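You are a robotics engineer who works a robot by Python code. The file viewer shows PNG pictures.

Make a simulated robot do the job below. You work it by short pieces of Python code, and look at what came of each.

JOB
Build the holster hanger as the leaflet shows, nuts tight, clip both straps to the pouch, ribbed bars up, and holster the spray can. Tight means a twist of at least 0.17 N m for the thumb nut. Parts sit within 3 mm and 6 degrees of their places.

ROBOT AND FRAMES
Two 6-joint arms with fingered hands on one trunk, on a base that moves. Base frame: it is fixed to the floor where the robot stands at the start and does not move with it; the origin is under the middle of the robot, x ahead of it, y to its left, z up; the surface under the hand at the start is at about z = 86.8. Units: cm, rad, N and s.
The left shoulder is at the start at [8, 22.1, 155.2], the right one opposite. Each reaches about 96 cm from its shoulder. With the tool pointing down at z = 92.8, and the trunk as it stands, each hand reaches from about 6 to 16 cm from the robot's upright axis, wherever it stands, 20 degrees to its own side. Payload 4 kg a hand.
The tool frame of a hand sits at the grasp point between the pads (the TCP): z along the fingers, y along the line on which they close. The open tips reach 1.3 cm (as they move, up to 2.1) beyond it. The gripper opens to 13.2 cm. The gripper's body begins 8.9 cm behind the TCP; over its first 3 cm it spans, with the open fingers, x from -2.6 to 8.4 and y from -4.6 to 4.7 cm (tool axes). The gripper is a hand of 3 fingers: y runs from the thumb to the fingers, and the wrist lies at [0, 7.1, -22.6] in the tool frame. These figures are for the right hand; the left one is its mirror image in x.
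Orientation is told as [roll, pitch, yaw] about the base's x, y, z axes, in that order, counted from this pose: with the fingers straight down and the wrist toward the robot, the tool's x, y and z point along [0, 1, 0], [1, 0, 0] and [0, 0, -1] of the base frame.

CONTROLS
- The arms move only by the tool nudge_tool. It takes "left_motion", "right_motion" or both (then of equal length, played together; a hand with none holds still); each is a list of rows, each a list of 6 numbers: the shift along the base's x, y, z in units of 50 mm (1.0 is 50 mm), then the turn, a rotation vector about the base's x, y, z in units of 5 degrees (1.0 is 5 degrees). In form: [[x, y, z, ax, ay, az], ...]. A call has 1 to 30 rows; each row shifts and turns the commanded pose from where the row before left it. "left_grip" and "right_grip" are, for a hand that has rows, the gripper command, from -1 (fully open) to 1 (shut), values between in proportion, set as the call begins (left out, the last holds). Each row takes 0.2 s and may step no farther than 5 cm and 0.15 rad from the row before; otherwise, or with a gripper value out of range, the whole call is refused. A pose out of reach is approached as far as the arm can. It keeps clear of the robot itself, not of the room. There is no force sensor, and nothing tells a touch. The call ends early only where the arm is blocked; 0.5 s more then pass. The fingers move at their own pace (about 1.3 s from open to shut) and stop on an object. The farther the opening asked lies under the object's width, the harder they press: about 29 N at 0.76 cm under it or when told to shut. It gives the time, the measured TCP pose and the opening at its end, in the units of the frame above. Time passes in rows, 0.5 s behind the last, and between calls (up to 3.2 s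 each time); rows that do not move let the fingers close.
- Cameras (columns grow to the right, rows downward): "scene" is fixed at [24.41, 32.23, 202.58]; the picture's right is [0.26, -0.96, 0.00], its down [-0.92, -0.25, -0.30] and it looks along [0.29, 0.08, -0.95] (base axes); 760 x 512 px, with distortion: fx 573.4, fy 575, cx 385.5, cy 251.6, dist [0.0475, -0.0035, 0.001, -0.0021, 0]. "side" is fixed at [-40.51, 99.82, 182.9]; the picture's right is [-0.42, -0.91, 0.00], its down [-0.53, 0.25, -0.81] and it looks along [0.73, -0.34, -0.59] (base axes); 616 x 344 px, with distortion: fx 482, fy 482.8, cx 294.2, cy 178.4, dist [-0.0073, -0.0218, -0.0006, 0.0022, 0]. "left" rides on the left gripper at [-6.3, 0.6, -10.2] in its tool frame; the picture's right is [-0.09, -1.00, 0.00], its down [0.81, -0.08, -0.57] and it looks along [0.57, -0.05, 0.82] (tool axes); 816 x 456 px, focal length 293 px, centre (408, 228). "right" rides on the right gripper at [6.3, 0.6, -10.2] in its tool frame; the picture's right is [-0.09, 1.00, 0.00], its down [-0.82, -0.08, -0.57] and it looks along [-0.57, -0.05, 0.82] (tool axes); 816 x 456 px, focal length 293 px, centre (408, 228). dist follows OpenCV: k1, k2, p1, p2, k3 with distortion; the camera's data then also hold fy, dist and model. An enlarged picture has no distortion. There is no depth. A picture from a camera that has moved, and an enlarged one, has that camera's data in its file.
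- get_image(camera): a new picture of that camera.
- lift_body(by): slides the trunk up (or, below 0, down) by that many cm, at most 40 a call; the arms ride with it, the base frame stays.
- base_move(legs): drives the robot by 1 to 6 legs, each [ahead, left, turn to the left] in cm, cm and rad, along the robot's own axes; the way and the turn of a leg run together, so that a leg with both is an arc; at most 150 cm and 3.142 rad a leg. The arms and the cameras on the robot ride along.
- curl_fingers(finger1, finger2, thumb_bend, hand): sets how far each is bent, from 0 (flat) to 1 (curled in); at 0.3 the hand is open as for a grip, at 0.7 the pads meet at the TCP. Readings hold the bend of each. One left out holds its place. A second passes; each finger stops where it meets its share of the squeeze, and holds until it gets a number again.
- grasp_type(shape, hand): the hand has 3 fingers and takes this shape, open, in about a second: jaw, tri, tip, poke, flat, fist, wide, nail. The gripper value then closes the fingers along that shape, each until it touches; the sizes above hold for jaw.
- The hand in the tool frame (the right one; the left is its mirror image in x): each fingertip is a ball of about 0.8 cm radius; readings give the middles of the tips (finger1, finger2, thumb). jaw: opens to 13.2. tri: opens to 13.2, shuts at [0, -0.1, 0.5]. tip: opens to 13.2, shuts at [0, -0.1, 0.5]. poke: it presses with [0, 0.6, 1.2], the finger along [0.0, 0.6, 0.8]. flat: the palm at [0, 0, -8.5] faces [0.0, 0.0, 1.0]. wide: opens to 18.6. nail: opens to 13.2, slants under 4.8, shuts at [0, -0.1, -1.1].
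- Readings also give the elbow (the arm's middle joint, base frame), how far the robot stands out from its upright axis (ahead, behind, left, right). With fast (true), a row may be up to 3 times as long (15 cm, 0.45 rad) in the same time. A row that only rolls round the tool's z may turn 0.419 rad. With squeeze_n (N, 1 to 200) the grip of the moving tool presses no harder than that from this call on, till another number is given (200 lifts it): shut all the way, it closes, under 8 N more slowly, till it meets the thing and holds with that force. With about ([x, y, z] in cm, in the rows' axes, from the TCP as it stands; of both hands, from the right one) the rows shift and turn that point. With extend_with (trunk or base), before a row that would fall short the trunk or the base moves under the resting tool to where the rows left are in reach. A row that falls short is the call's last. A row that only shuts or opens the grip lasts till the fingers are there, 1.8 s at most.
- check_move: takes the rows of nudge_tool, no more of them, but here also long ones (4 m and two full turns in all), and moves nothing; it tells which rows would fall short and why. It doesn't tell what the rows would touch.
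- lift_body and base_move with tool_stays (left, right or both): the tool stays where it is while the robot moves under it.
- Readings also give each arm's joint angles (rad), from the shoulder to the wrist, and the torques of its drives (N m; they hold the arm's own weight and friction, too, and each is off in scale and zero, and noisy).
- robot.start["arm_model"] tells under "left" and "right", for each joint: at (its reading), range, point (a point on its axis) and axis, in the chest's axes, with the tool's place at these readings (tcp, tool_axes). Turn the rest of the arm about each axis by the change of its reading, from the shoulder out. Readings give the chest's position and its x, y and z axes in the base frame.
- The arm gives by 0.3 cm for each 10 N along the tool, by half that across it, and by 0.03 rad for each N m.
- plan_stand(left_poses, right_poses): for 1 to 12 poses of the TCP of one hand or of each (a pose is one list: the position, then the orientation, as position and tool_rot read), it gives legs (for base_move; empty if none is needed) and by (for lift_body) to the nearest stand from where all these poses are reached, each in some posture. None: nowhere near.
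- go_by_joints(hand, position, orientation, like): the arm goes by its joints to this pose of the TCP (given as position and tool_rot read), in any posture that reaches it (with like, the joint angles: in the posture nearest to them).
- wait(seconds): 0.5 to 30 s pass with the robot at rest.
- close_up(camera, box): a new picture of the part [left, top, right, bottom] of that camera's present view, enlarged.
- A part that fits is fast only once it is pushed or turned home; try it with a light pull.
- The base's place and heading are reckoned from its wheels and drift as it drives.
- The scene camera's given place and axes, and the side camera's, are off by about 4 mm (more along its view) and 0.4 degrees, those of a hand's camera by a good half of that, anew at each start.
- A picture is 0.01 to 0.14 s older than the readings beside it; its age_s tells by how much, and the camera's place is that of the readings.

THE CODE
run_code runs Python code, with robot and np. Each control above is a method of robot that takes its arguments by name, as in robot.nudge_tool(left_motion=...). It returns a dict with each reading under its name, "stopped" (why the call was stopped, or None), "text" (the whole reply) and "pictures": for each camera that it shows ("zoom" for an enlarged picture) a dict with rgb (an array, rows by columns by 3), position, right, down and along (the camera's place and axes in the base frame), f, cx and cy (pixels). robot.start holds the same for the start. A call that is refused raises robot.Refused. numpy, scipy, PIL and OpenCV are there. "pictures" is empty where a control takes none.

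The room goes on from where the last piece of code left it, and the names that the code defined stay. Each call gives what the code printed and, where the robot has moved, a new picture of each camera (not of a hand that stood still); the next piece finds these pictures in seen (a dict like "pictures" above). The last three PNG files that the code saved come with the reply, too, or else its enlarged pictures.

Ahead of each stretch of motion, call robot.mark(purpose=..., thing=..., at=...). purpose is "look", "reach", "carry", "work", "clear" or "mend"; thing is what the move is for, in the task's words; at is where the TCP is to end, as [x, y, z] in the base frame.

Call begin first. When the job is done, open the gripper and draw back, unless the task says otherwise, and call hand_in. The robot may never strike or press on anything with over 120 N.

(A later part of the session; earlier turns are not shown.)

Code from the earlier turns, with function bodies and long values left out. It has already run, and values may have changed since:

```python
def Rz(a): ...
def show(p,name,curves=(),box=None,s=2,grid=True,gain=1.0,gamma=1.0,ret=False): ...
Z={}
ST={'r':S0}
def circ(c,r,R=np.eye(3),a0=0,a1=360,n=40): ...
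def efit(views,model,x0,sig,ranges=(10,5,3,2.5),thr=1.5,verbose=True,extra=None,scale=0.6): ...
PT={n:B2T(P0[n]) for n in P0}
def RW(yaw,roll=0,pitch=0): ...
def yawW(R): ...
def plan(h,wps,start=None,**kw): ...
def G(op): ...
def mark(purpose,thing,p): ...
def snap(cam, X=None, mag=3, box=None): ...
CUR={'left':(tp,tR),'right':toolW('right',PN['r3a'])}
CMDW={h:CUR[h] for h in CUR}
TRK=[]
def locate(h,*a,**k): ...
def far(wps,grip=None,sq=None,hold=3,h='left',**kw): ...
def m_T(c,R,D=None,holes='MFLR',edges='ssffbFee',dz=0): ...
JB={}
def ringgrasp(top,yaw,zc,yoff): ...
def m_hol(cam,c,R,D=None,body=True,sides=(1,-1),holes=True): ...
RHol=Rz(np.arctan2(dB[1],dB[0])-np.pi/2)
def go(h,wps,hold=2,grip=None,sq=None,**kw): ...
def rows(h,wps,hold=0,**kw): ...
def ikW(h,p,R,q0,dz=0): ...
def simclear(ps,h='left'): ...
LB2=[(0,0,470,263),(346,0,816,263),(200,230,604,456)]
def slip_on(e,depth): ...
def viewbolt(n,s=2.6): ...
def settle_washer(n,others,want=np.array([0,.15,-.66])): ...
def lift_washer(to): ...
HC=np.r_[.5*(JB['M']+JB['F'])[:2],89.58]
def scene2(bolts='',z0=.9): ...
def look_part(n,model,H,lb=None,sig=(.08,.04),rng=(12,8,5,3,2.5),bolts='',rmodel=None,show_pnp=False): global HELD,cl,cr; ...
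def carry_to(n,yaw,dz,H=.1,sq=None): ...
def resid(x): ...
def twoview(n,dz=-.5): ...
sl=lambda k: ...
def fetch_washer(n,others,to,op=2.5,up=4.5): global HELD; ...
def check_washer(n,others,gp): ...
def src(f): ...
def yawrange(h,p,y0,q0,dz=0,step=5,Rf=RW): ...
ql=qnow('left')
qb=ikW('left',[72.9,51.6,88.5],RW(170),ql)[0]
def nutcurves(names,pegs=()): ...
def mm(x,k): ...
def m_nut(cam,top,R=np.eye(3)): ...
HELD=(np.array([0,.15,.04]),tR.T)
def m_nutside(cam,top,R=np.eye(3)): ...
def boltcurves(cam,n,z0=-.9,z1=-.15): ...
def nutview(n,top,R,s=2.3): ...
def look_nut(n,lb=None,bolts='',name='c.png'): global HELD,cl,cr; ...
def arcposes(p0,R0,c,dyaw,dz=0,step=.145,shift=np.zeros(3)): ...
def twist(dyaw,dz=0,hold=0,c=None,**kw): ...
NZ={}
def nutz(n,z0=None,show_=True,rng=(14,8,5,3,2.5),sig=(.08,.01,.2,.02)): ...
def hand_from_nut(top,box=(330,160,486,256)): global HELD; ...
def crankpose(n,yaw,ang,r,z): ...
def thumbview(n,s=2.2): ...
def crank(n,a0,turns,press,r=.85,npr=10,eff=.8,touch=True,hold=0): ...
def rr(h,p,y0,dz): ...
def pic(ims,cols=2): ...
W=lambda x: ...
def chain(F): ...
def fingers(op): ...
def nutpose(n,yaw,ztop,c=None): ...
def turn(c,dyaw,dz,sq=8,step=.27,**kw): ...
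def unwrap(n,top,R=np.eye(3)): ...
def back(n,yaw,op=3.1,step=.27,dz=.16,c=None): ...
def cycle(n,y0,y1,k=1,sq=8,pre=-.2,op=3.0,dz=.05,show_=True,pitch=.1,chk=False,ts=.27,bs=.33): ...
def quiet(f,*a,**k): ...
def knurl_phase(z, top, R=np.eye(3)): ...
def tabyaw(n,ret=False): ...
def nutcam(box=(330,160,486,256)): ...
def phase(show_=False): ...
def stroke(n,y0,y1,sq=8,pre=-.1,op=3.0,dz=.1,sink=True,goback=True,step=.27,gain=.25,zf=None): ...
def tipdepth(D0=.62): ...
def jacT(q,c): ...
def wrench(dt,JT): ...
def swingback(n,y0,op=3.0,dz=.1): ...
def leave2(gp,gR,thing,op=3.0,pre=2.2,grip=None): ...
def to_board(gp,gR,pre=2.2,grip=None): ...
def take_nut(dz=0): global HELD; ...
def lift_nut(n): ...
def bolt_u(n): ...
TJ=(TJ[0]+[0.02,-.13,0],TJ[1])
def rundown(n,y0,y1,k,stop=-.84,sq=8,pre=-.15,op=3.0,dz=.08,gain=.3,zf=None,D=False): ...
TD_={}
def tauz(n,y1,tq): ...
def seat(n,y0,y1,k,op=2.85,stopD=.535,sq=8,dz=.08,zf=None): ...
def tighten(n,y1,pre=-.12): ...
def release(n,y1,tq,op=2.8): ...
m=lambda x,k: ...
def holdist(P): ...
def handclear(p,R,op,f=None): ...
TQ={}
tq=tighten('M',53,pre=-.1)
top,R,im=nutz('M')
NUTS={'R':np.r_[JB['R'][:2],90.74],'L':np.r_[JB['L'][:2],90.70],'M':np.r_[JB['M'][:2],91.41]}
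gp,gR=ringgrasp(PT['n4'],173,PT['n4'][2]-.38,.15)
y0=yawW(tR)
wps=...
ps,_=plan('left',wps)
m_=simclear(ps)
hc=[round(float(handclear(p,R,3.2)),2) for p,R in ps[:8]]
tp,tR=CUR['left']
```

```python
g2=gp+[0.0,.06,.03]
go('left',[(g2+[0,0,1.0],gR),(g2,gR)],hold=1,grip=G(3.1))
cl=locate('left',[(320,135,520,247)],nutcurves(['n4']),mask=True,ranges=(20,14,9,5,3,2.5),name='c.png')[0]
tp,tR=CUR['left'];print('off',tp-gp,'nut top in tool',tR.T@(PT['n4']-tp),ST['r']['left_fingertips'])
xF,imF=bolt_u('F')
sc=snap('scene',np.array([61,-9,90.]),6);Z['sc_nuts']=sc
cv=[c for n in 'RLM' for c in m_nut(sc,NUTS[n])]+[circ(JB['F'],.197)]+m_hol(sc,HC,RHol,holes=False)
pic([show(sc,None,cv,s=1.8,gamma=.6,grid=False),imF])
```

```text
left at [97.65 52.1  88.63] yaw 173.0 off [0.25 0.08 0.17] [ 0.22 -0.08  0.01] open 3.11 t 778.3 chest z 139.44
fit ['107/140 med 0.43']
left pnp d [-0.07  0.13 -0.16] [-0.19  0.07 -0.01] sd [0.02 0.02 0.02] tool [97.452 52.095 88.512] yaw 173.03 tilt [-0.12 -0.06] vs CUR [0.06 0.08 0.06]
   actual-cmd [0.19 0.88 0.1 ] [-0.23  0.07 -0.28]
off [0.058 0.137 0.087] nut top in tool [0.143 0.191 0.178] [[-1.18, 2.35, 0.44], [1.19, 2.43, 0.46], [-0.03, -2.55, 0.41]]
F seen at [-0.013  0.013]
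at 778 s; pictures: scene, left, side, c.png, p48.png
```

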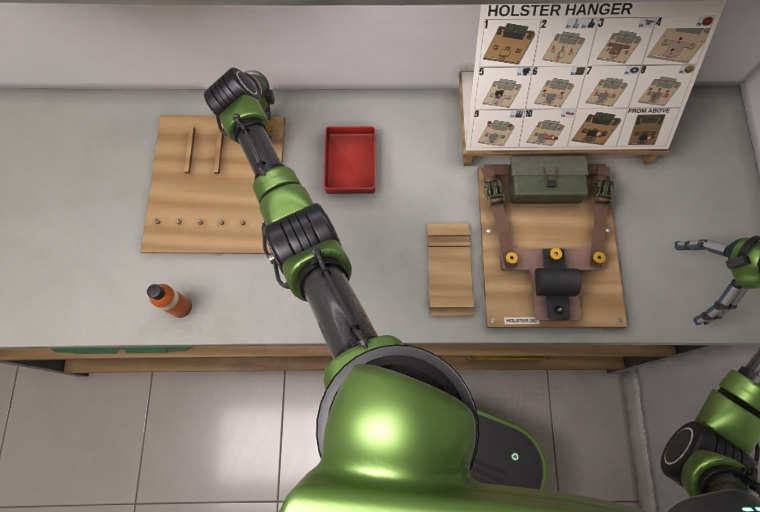

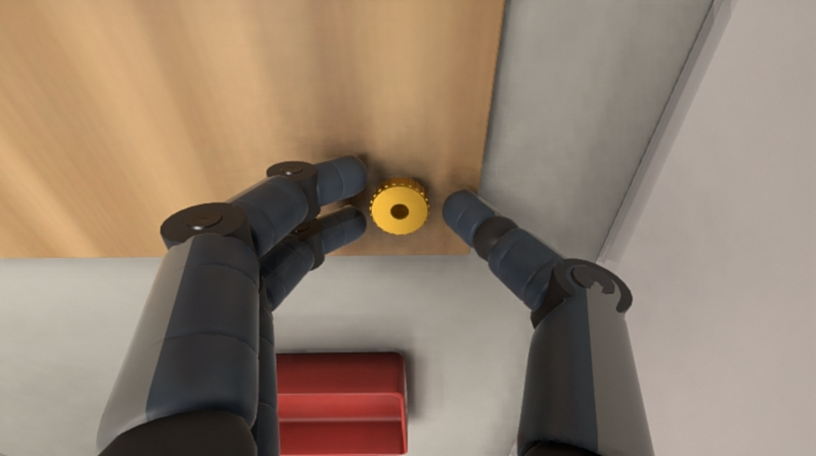

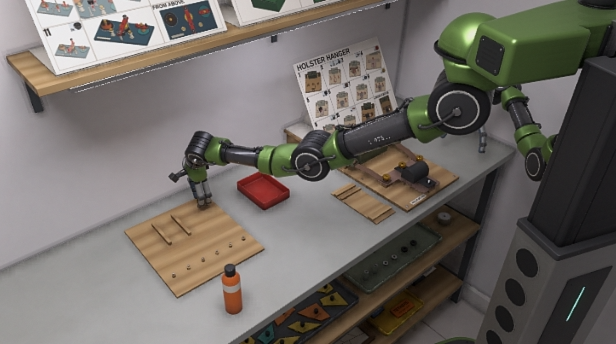

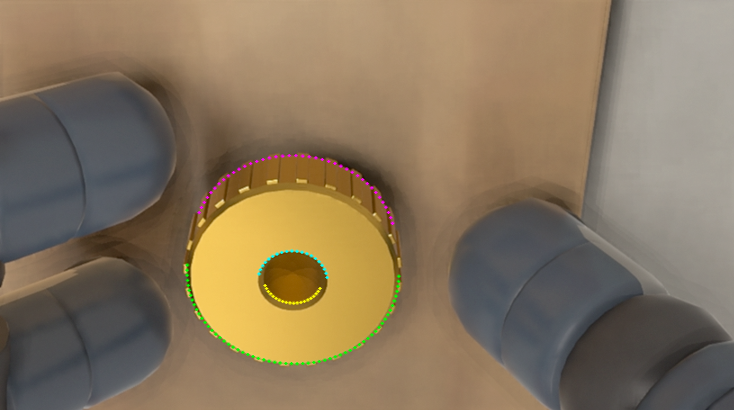

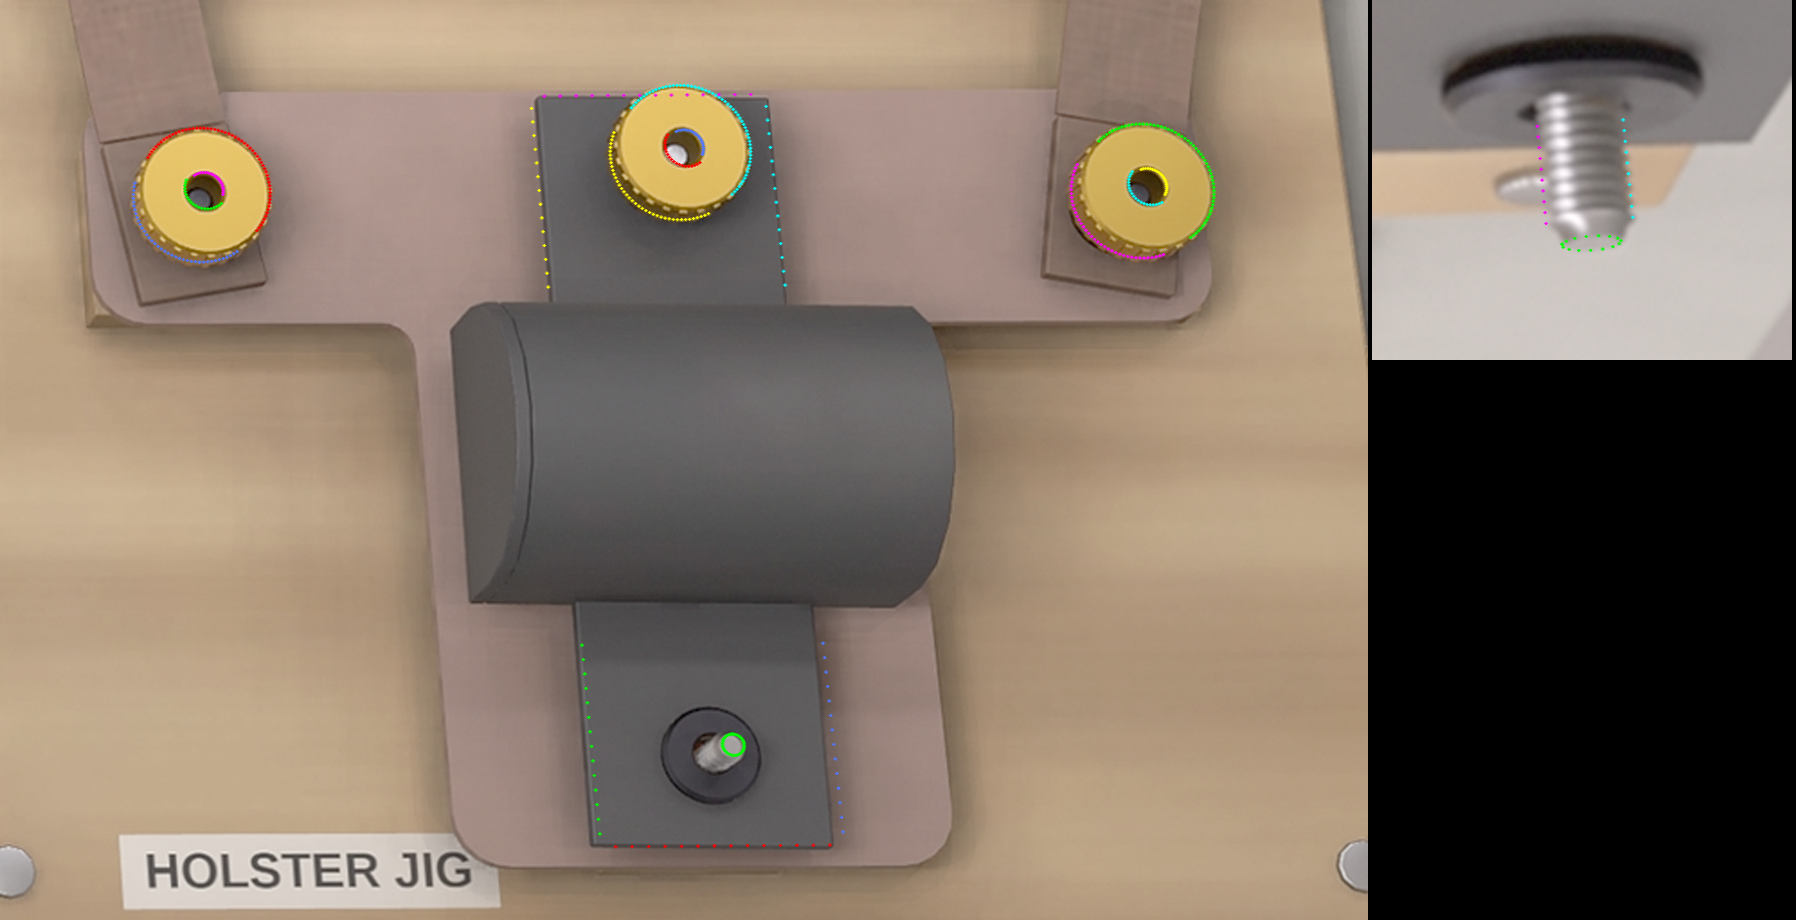

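```python
m=lambda x,k:(sc,m_hol(sc,HC+[x[0],x[1],0],Rz(x[2])@RHol,holes=False))
x,s=efit([sc],m,np.zeros(3),[.1,.1,.02],ranges=(8,5,3,2.5));print(x);HC=HC+[x[0],x[1],0];RHol=Rz(x[2])@RHol
m=lambda x,k:(sc,m_T(TJ[0]+[x[0],x[1],0],Rz(x[2])@TJ[1],holes=''))
x,s=efit([sc],m,np.zeros(3),[.1,.1,.02],ranges=(8,5,3,2.5));print(x);TJ=(TJ[0]+[x[0],x[1],0],Rz(x[2])@TJ[1])
JB['F']=JB['F']+[-.01,.02,.01]
take_nut(-.14);lift_nut('F')
assert abs(HELD[0][2])<.25 and np.linalg.norm(HELD[0][:2]-[0,.15])<.35
for zt in(1.0,.6):
    print(zt,[(y,round(float(handclear(*nutpose('F',y,JB['F'][2]+zt+.05),2.75)),2),round(float(handclear(*nutpose('F',y,JB['F'][2]+zt+.05),1.8)),2)) for y in(63,66,69,72,75)])
print([(y,round(ikW('left',*nutpose('F',y,JB['F'][2]+.8),ql)[2],3)) for y in(109,111,113,115)])
tp,tR=CUR['left'];R=RW(112);p=JB['F']+[0,0,.5+1.5]-R@HELD[0]
wps=[(tp+[-2,-4,3.4],Rz(-.06)@tR),(np.array([78,30,96.2]),RW(142)),(np.array([58.5,2,96.5]),RW(115)),(p+[0,1,2.6],RW(112)),(p+[0,0,1.2],R),(p,R)]
ps,_=plan('left',wps);m_=simclear(ps);hc=min(handclear(a,b,1.9) for a,b in ps);print(hc);assert m_[0]>.03 and m_[1]>2 and hc>.3
far(wps,hold=2)
e,R=look_nut('F',lb=LB2,bolts='',name='c.png')
```

```text
fit ['78/84 med 0.31']
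[-0.056  0.07  -0.019]
fit ['121/144 med 0.21']
[-0.053  0.001 -0.007]
left open 1.59 [[-1.19, 1.58, 0.52], [1.24, 1.77, 0.52], [-0.01, -1.61, 0.42]] [0.65, 0.64, 0.66]
left at [97.57 51.9  90.8 ] yaw 173.0 off [ 0.12 -0.2   0.03] [ 0.28 -0.2  -0.02] open 1.53 t 781.4 chest z 139.44
fit ['98/140 med 0.26']
part at [97.262 51.751 90.731] rot [ 1.9 -2.3 -0. ] moved [-0.115 -0.147  0.061]
in tool [0.11  0.296 0.019] axis [-0.039 -0.033  0.999] open 1.53
[[-1.19, 1.58, 0.52], [1.2, 1.86, 0.63], [-0.01, -1.61, 0.42]]
1.0 [(63, -0.01, 0.18), (66, 0.09, 0.26), (69, 0.2, 0.35), (72, 0.31, 0.45), (75, 0.42, 0.54)]
0.6 [(63, -0.21, -0.02), (66, -0.09, 0.08), (69, 0.03, 0.18), (72, 0.16, 0.29), (75, 0.29, 0.4)]
[(109, np.float64(0.161)), (111, np.float64(0.124)), (113, np.float64(0.087)), (115, np.float64(0.05))]
min margin 0.10, can clearance 22.6, elbow z 101.8
1.3622958376000984
left at [55.44 -9.25 92.98] yaw 111.6 off [-0.3  -0.27  0.04] [-0.1  -0.34 -0.23] open 1.62 t 787.2 chest z 139.43
fit ['70/404 med 0.61', '76/404 med 0.44', '11/404 med 0.29']
left pnp d [ 0.05 -0.01 -0.14] [-0.21 -0.01  0.08] sd [0.01 0.01 0.01] tool [55.441 -9.287 92.963] yaw 111.80 tilt [-0.06 -0.21] vs CUR [ 0.   -0.04 -0.02]
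   actual-cmd [-0.1   0.57  0.12] [-0.32  0.03 -0.3 ]
fit ['87/140 med 0.40']
part at [55.251 -9.065 92.999] rot [  0.5  -2.3 -61.2] moved [ 0.022 -0.012  0.055]
>>> bottom - tip [-0.141  0.066  0.667] in tool [ 0.094  0.276 -0.036] axis [-0.038  0.013  0.999] open 1.62 tq [-0.03, 8.28, -0.17, 7.77, 0.2, 0.66, -0.15]
at 787 s; pictures: scene, left, side, p49.png, b.png, c.png
```

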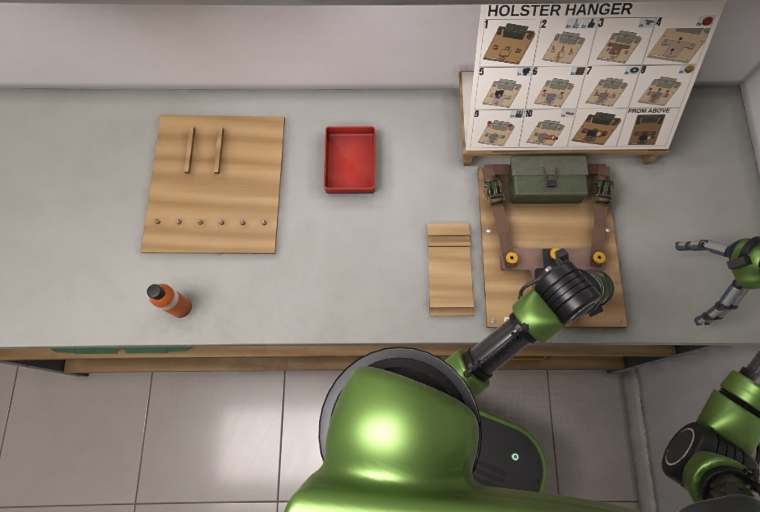

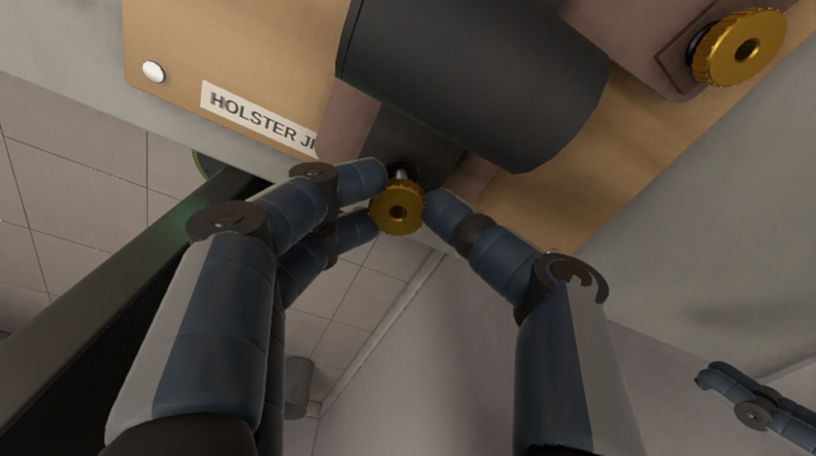

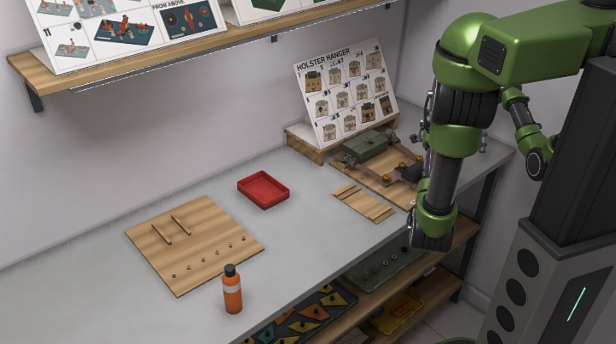

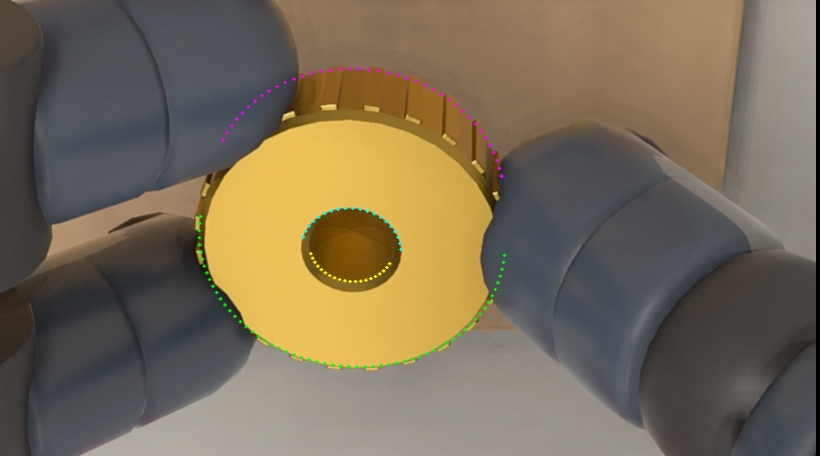

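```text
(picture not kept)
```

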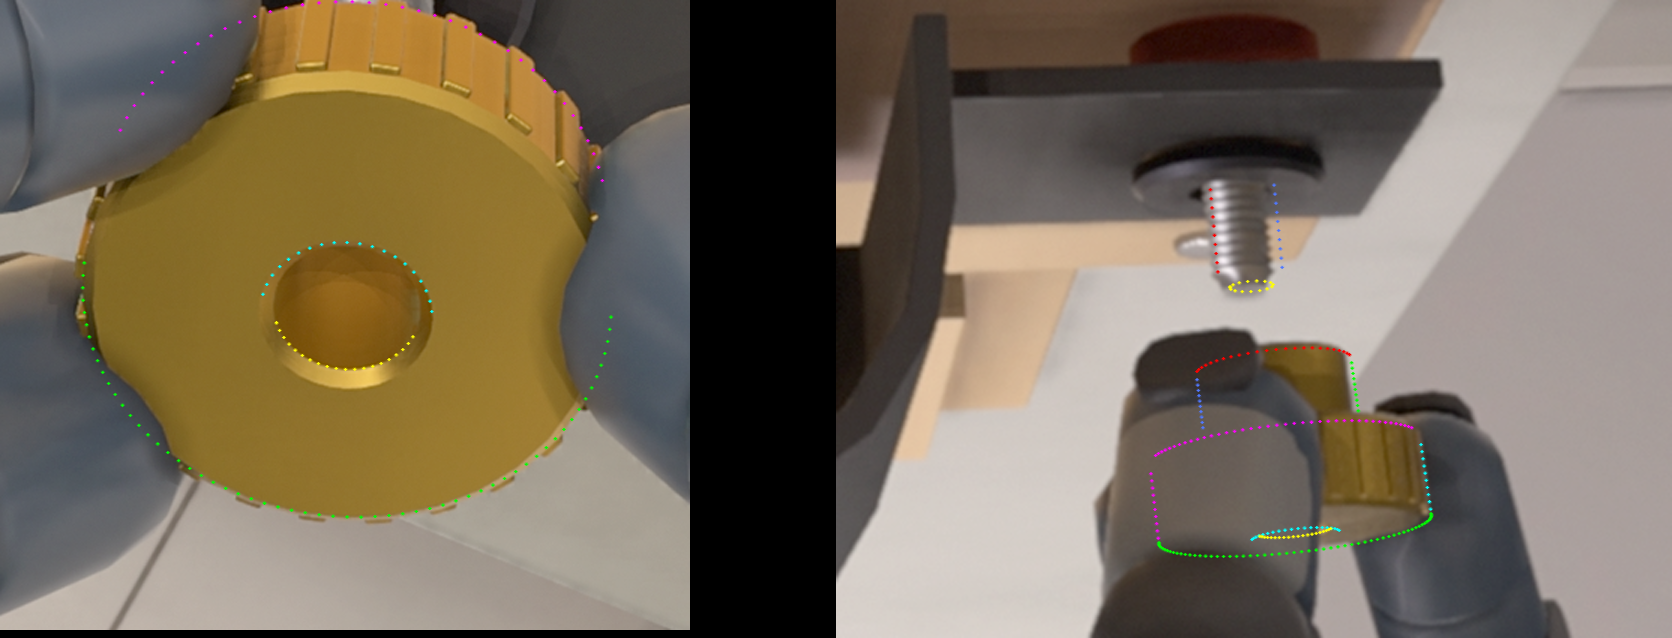

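```python
tp,tR=CUR['left'];p=tp+[0.12,-0.04,-0.5]
rows('left',[(tp+[.1,-.04,-.2],tR),(p,tR)],hold=1)
e,R=look_nut('F',lb=LB2,bolts='',name='d.png')
```

```text
left at [55.77 -9.17 92.57] yaw 111.6 off [0.21 0.15 0.11] [ 0.18 -0.13 -0.21] open 1.62 t 788.0 chest z 139.43
fit ['62/404 med 0.52', '60/404 med 0.41', '7/404 med 0.84']
left pnp d [ 0.06  0.05 -0.16] [-0.14 -0.01  0.19] sd [0.02 0.01 0.01] tool [55.727 -9.255 92.504] yaw 111.78 tilt [-0.14 -0.21] vs CUR [0.17 0.07 0.04]
   actual-cmd [0.06 0.64 0.16] [-0.32  0.11 -0.31]
fit ['94/140 med 0.35']
part at [55.541 -9.032 92.543] rot [  0.2  -2.1 -61.2] moved [0.004 0.002 0.003]
>>> bottom - tip [0.141 0.097 0.211] in tool [ 0.09   0.277 -0.039] axis [-0.032  0.015  0.999] open 1.62 tq [-0.76, 8.35, -0.33, 7.71, 0.05, 0.67, -0.07]
at 788 s; pictures: scene, left, side, b.png, d.png
```

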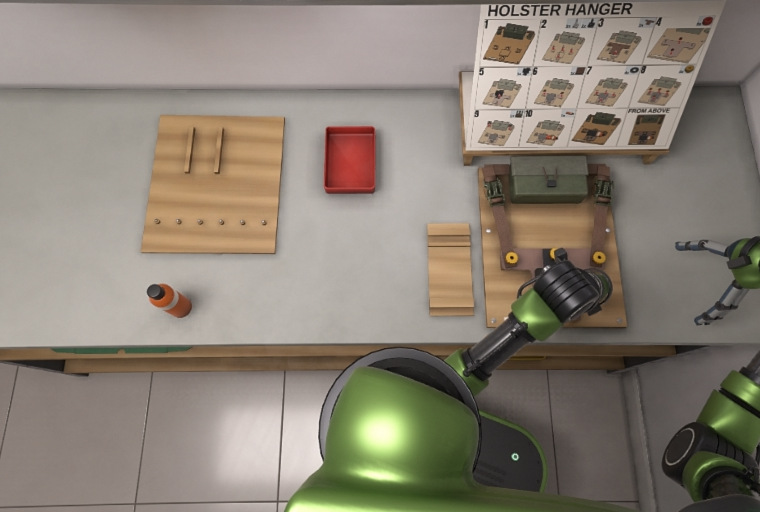

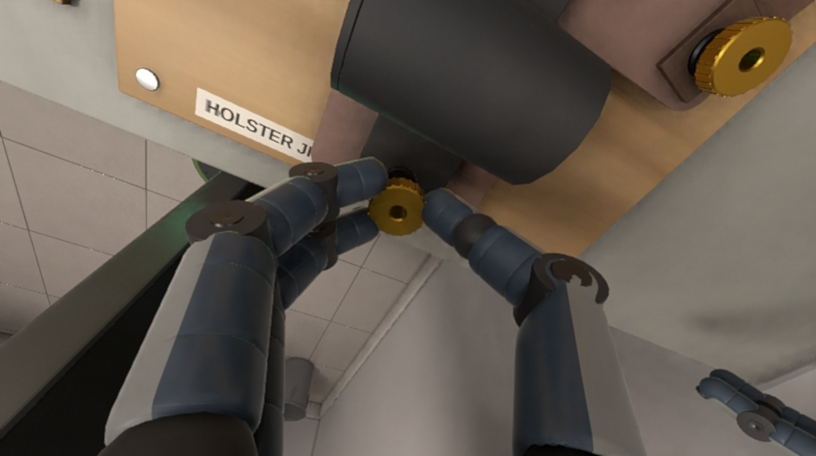

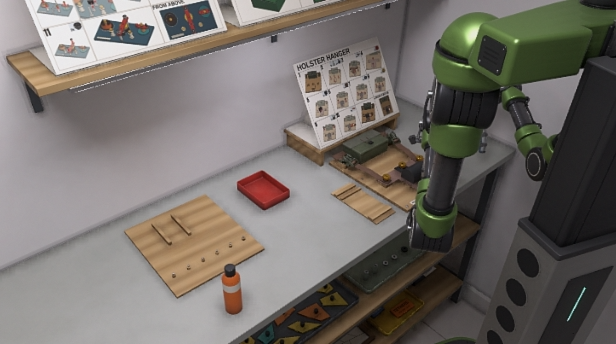

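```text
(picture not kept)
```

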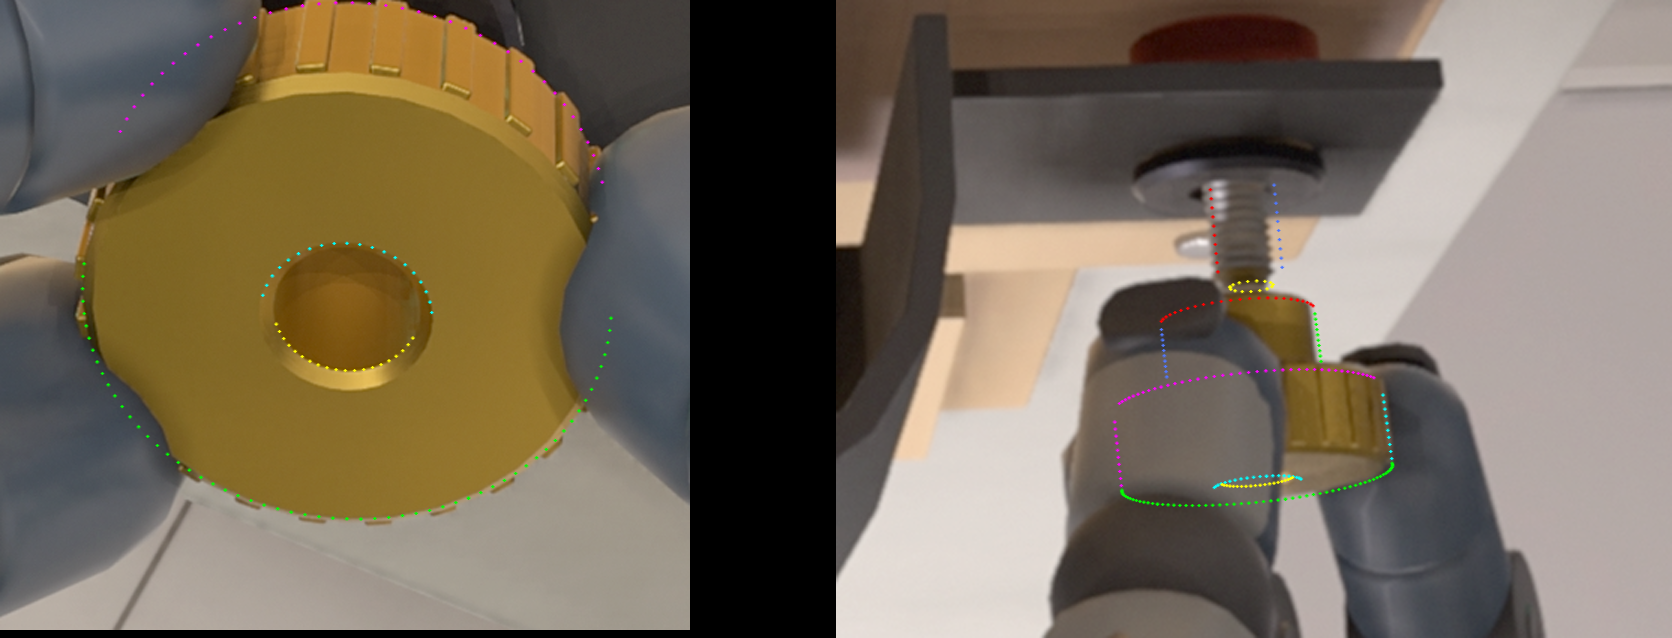

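```python
tp,tR=CUR['left'];p=tp+[-0.05,-0.06,-0.32]
rows('left',[(tp+[-.05,-.06,-.1],tR),(p,tR)],hold=1)
e,R=look_nut('F',lb=LB2,bolts='',name='c.png')
```

```text
left at [55.75 -9.22 92.24] yaw 111.6 off [0.07 0.1  0.06] [ 0.28 -0.17 -0.2 ] open 1.45 t 789.1 chest z 139.43
fit ['61/404 med 0.66', '65/404 med 0.35', '5/404 med 0.88']
left pnp d [ 0.03  0.07 -0.13] [-0.19  0.07  0.15] sd [0.02 0.01 0.01] tool [55.721 -9.313 92.125] yaw 111.78 tilt [-0.13 -0.18] vs CUR [ 0.04  0.   -0.06]
   actual-cmd [0.11 0.65 0.1 ] [-0.3   0.1  -0.31]
fit ['81/140 med 0.39']
part at [55.527 -9.104 92.19 ] rot [  1.2  -0.5 -61.2] moved [-0.009 -0.015  0.027]
>>> bottom - tip [ 0.105  0.067 -0.141] in tool [ 0.104  0.266 -0.066] axis [-0.018 -0.013  1.   ] open 1.45 tq [-0.78, 8.34, -0.16, 8.34, -0.02, 0.56, -0.08]
at 789 s; pictures: scene, left, side, b.png, c.png
```

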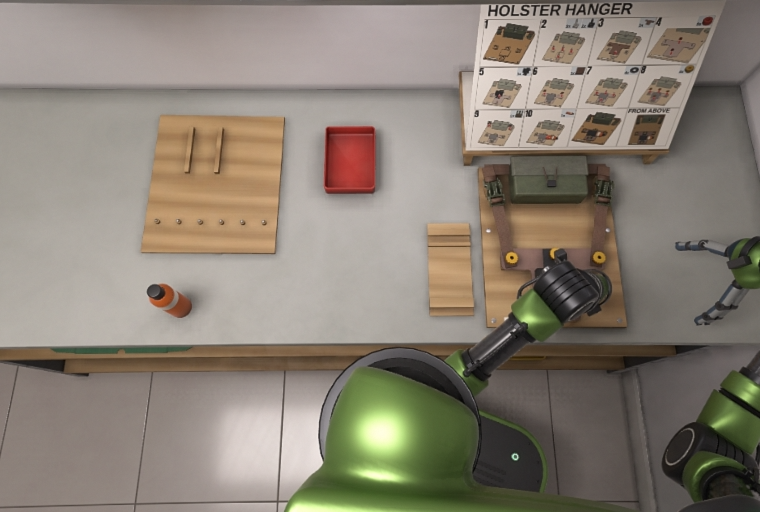

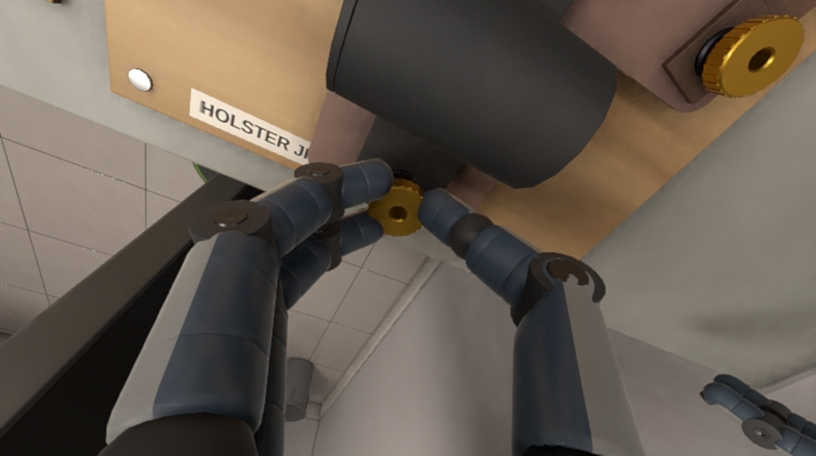

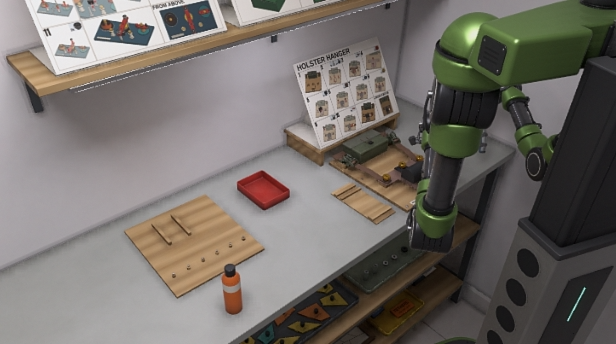

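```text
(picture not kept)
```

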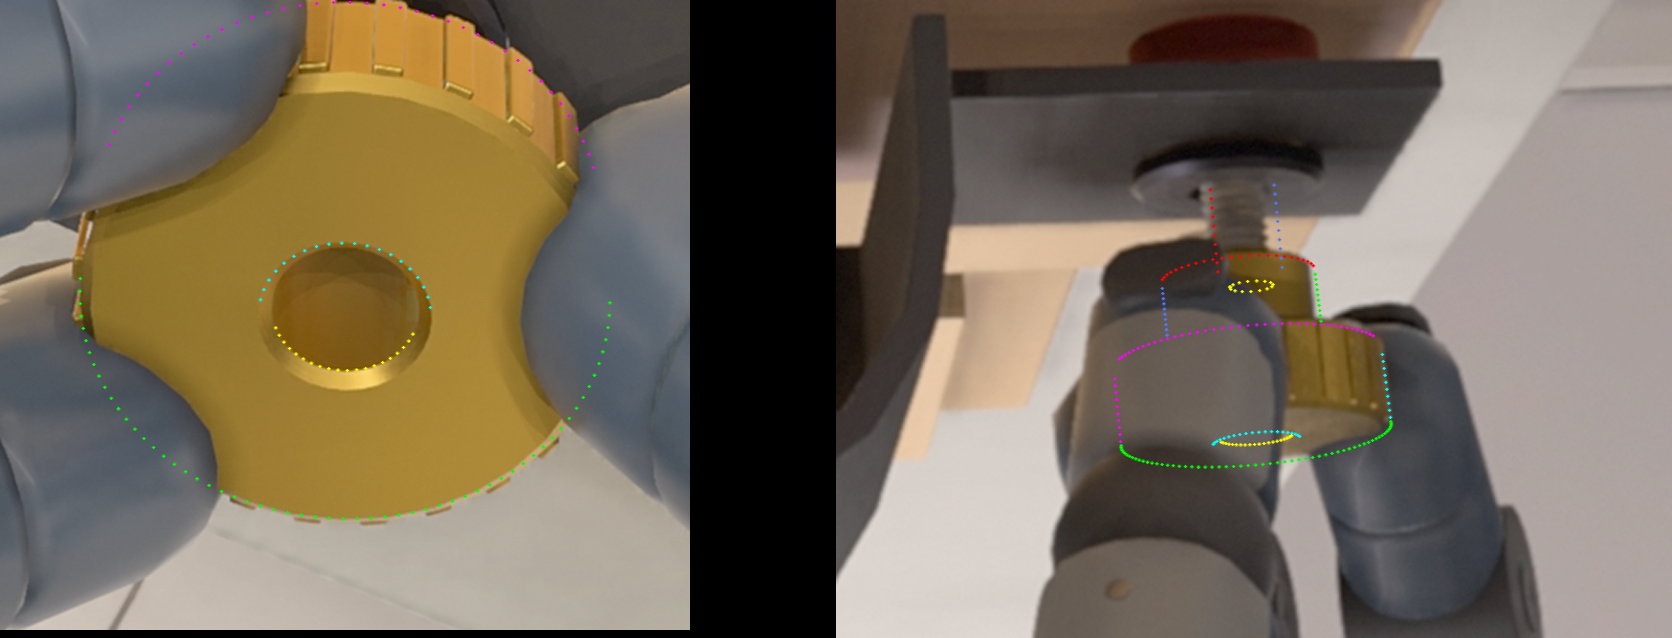

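```python
print(ST['r']['left_fingertips'])
tp,tR=CUR['left'];p=tp+[-0.04,-0.02,-0.45]
rows('left',[(tp+[-.03,-.02,-.2],tR),(p,tR)],hold=1)
e,R=look_nut('F',lb=LB2,bolts='',name='d.png')
top,R,im=nutz('F',z0=JB['F'][2]+.95);print(ST['r']['left_fingertips'])
```

```text
[[-1.23, 1.29, 0.38], [1.2, 1.5, 0.45], [0.01, -1.41, 0.42]]
left at [55.7  -9.29 91.89] yaw 111.6 off [0.01 0.05 0.22] [ 0.26 -0.16 -0.2 ] open 1.43 t 789.8 chest z 139.44
fit ['59/404 med 0.60', '59/404 med 0.32', '5/404 med 1.07']
left pnp d [ 0.08  0.18 -0.22] [-0.19 -0.    0.07] sd [0.02 0.01 0.01] tool [55.634 -9.333 91.698] yaw 111.83 tilt [-0.05 -0.25] vs CUR [-0.05 -0.    0.02]
   actual-cmd [0.06 0.65 0.12] [-0.36  0.01 -0.27]
fit ['81/140 med 0.38']
part at [55.447 -9.122 91.795] rot [  1.7  -0.4 -61.2] moved [0.008 0.002 0.031]
>>> bottom - tip [ 0.028  0.059 -0.537] in tool [ 0.095  0.265 -0.097] axis [-0.019 -0.021  1.   ] open 1.43 tq [-1.05, 8.12, -0.21, 7.21, 0.31, 0.83, -0.09]
fit ['77/204 med 0.68']
nut F top [55.451 -9.151 91.757] bottom-tip -0.575 tilt [ 1.5 -3.1]
[[-1.23, 1.29, 0.38], [1.2, 1.5, 0.45], [0.01, -1.41, 0.42]]
at 790 s; pictures: scene, left, side, b.png, d.png
```

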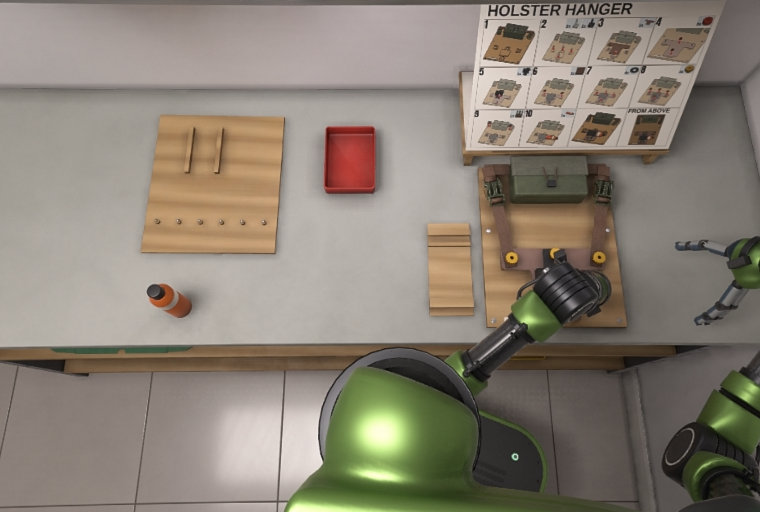

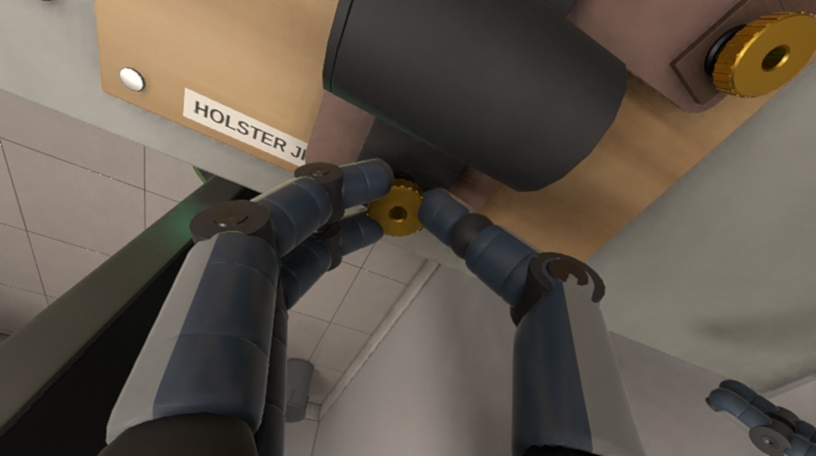

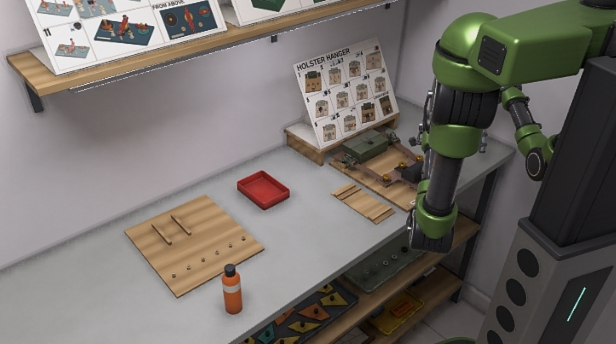

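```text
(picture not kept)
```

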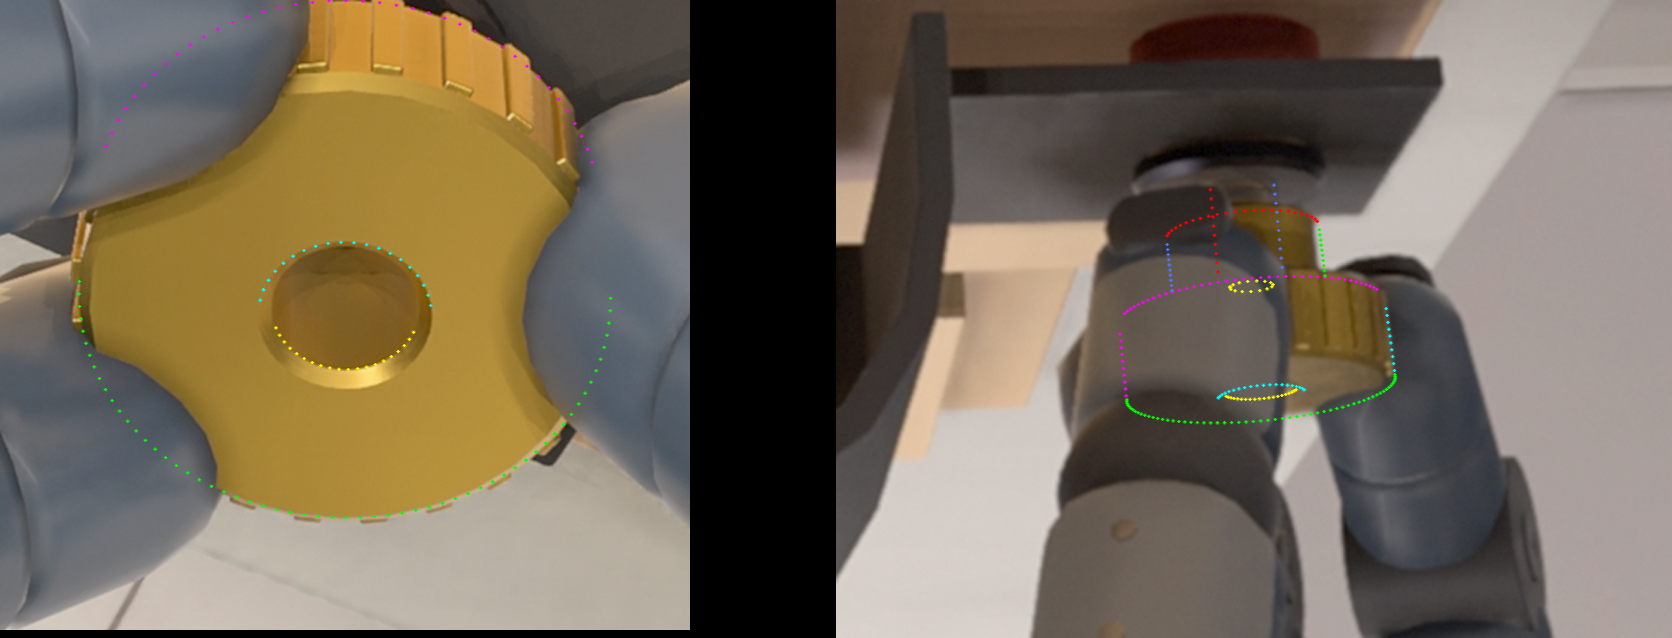

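```python
JB['F'][:2]=[55.47,-9.13]
mark('work','thumb nut on the near holster bolt',CUR['left'][0])
def nutpose(n,yaw,ztop,c=None):
    R=RW(yaw);return np.r_[(JB[n] if c is None else c)[:2],ztop]-R@[-.1 if n=='F' else 0,.15,.08],R
tp,tR=CUR['left'];top=np.r_[JB['F'][:2],NZ['F']];CUR['left']=(top-tR@HELD[0],tR);tp,tR=CUR['left']
rows('left',arcposes(tp,tR,top,67-yawW(tR),-.08,.145));print(ST['r']['left_joint torques'])
top,R,im=nutz('F')
swingback('F',113,op=2.75,dz=.02)
a=hand_from_nut(np.r_[JB['F'][:2],NZ['F']]);pic([im,a])
def rundownF(y1,k,stop=-.88,pre=-.15,dz=.03,op=2.7,y0=113,tw=False):
    n='F'
    for i in range(k):
        z0=NZ[n];c=np.r_[JB[n][:2],NZ[n]];tp,tR=CUR['left']
        r=turn(c,y1-yawW(tR),pre,sq=8,quiet=True);tq=np.array(r['left_joint torques'])[[0,1,3,4,5,6]];assert not r['stopped'],r['stopped']
        TQ.setdefault((n,y1),[]).append(tq);w=tauz(n,y1,tq)[5] if tw else 0
        top,R,im=quiet(nutz,n,z0-.011);dep=top[2]-1.5-JB[n][2];NZ[n]=.5*top[2]+.5*(z0-.011)
        r=swingback(n,y0,op,dz);assert not r['stopped'],r['stopped']
        old=CUR['left'];a=quiet(hand_from_nut,np.r_[JB[n][:2],NZ[n]]);CUR['left']=(old[0]*.7+CUR['left'][0]*.3,CUR['left'][1])
        if tw: TD_[n],b=tipdepth(TD_[n]-.01)
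        print('tq',tq,'twist %.2f'%w,'depth %.3f'%dep,'tip %.3f'%TD_.get(n,0),'u %.2f'%top[0],'in tool',HELD[0].round(2),'t',r['time_s'])
        if (dep<stop and not tw) or w<-.085 or np.linalg.norm(HELD[0]-[-.1,.15,.1])>.42: break
    pic([im,a])
rundownF(67,4,pre=-.2)
```

```text
left at [55.51 -9.41 91.74] yaw 67.1 off [0.05 0.   0.16] [ 0.13 -0.39  0.12] open 1.43 t 791.5 chest z 139.43
[-0.07, 10.25, -0.12, 7.07, 0.42, 0.42, -0.21]
fit ['97/204 med 0.43']
nut F top [55.52  -9.13  91.758] bottom-tip -0.575 tilt [1. 1.]
fit ['106/140 med 0.36']
part at [55.505 -9.064 91.946] rot [ 0.5 -1.1 -0. ] moved [-0.052  0.131 -0.083]
nut in tool [-0.103  0.291  0.182] tool [55.488 -9.439 91.939] vs CUR [ 0.051 -0.131  0.081] vs cmd [0.133 0.507 0.167]
tq [-0.3   9.15  6.82  0.45  0.11 -0.1 ] twist 0.00 depth -0.563 tip 0.000 u 55.49 in tool [-0.01  0.15  0.12] t 797.7
tq [-0.59  8.56  6.14  0.42 -0.04 -0.06] twist 0.00 depth -0.587 tip 0.000 u 55.52 in tool [-0.05  0.08  0.07] t 801.8
tq [ 0.28  9.52  6.79  0.16  0.26 -0.2 ] twist 0.00 depth -0.575 tip 0.000 u 55.56 in tool [0.01 0.19 0.05] t 805.7
tq [-0.26  8.17  6.05  0.44 -0.21  0.03] twist 0.00 depth -0.571 tip 0.000 u 55.51 in tool [-0.02  0.14  0.1 ] t 809.7
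at 810 s; pictures: scene, left, side, p50.png, p51.png
```

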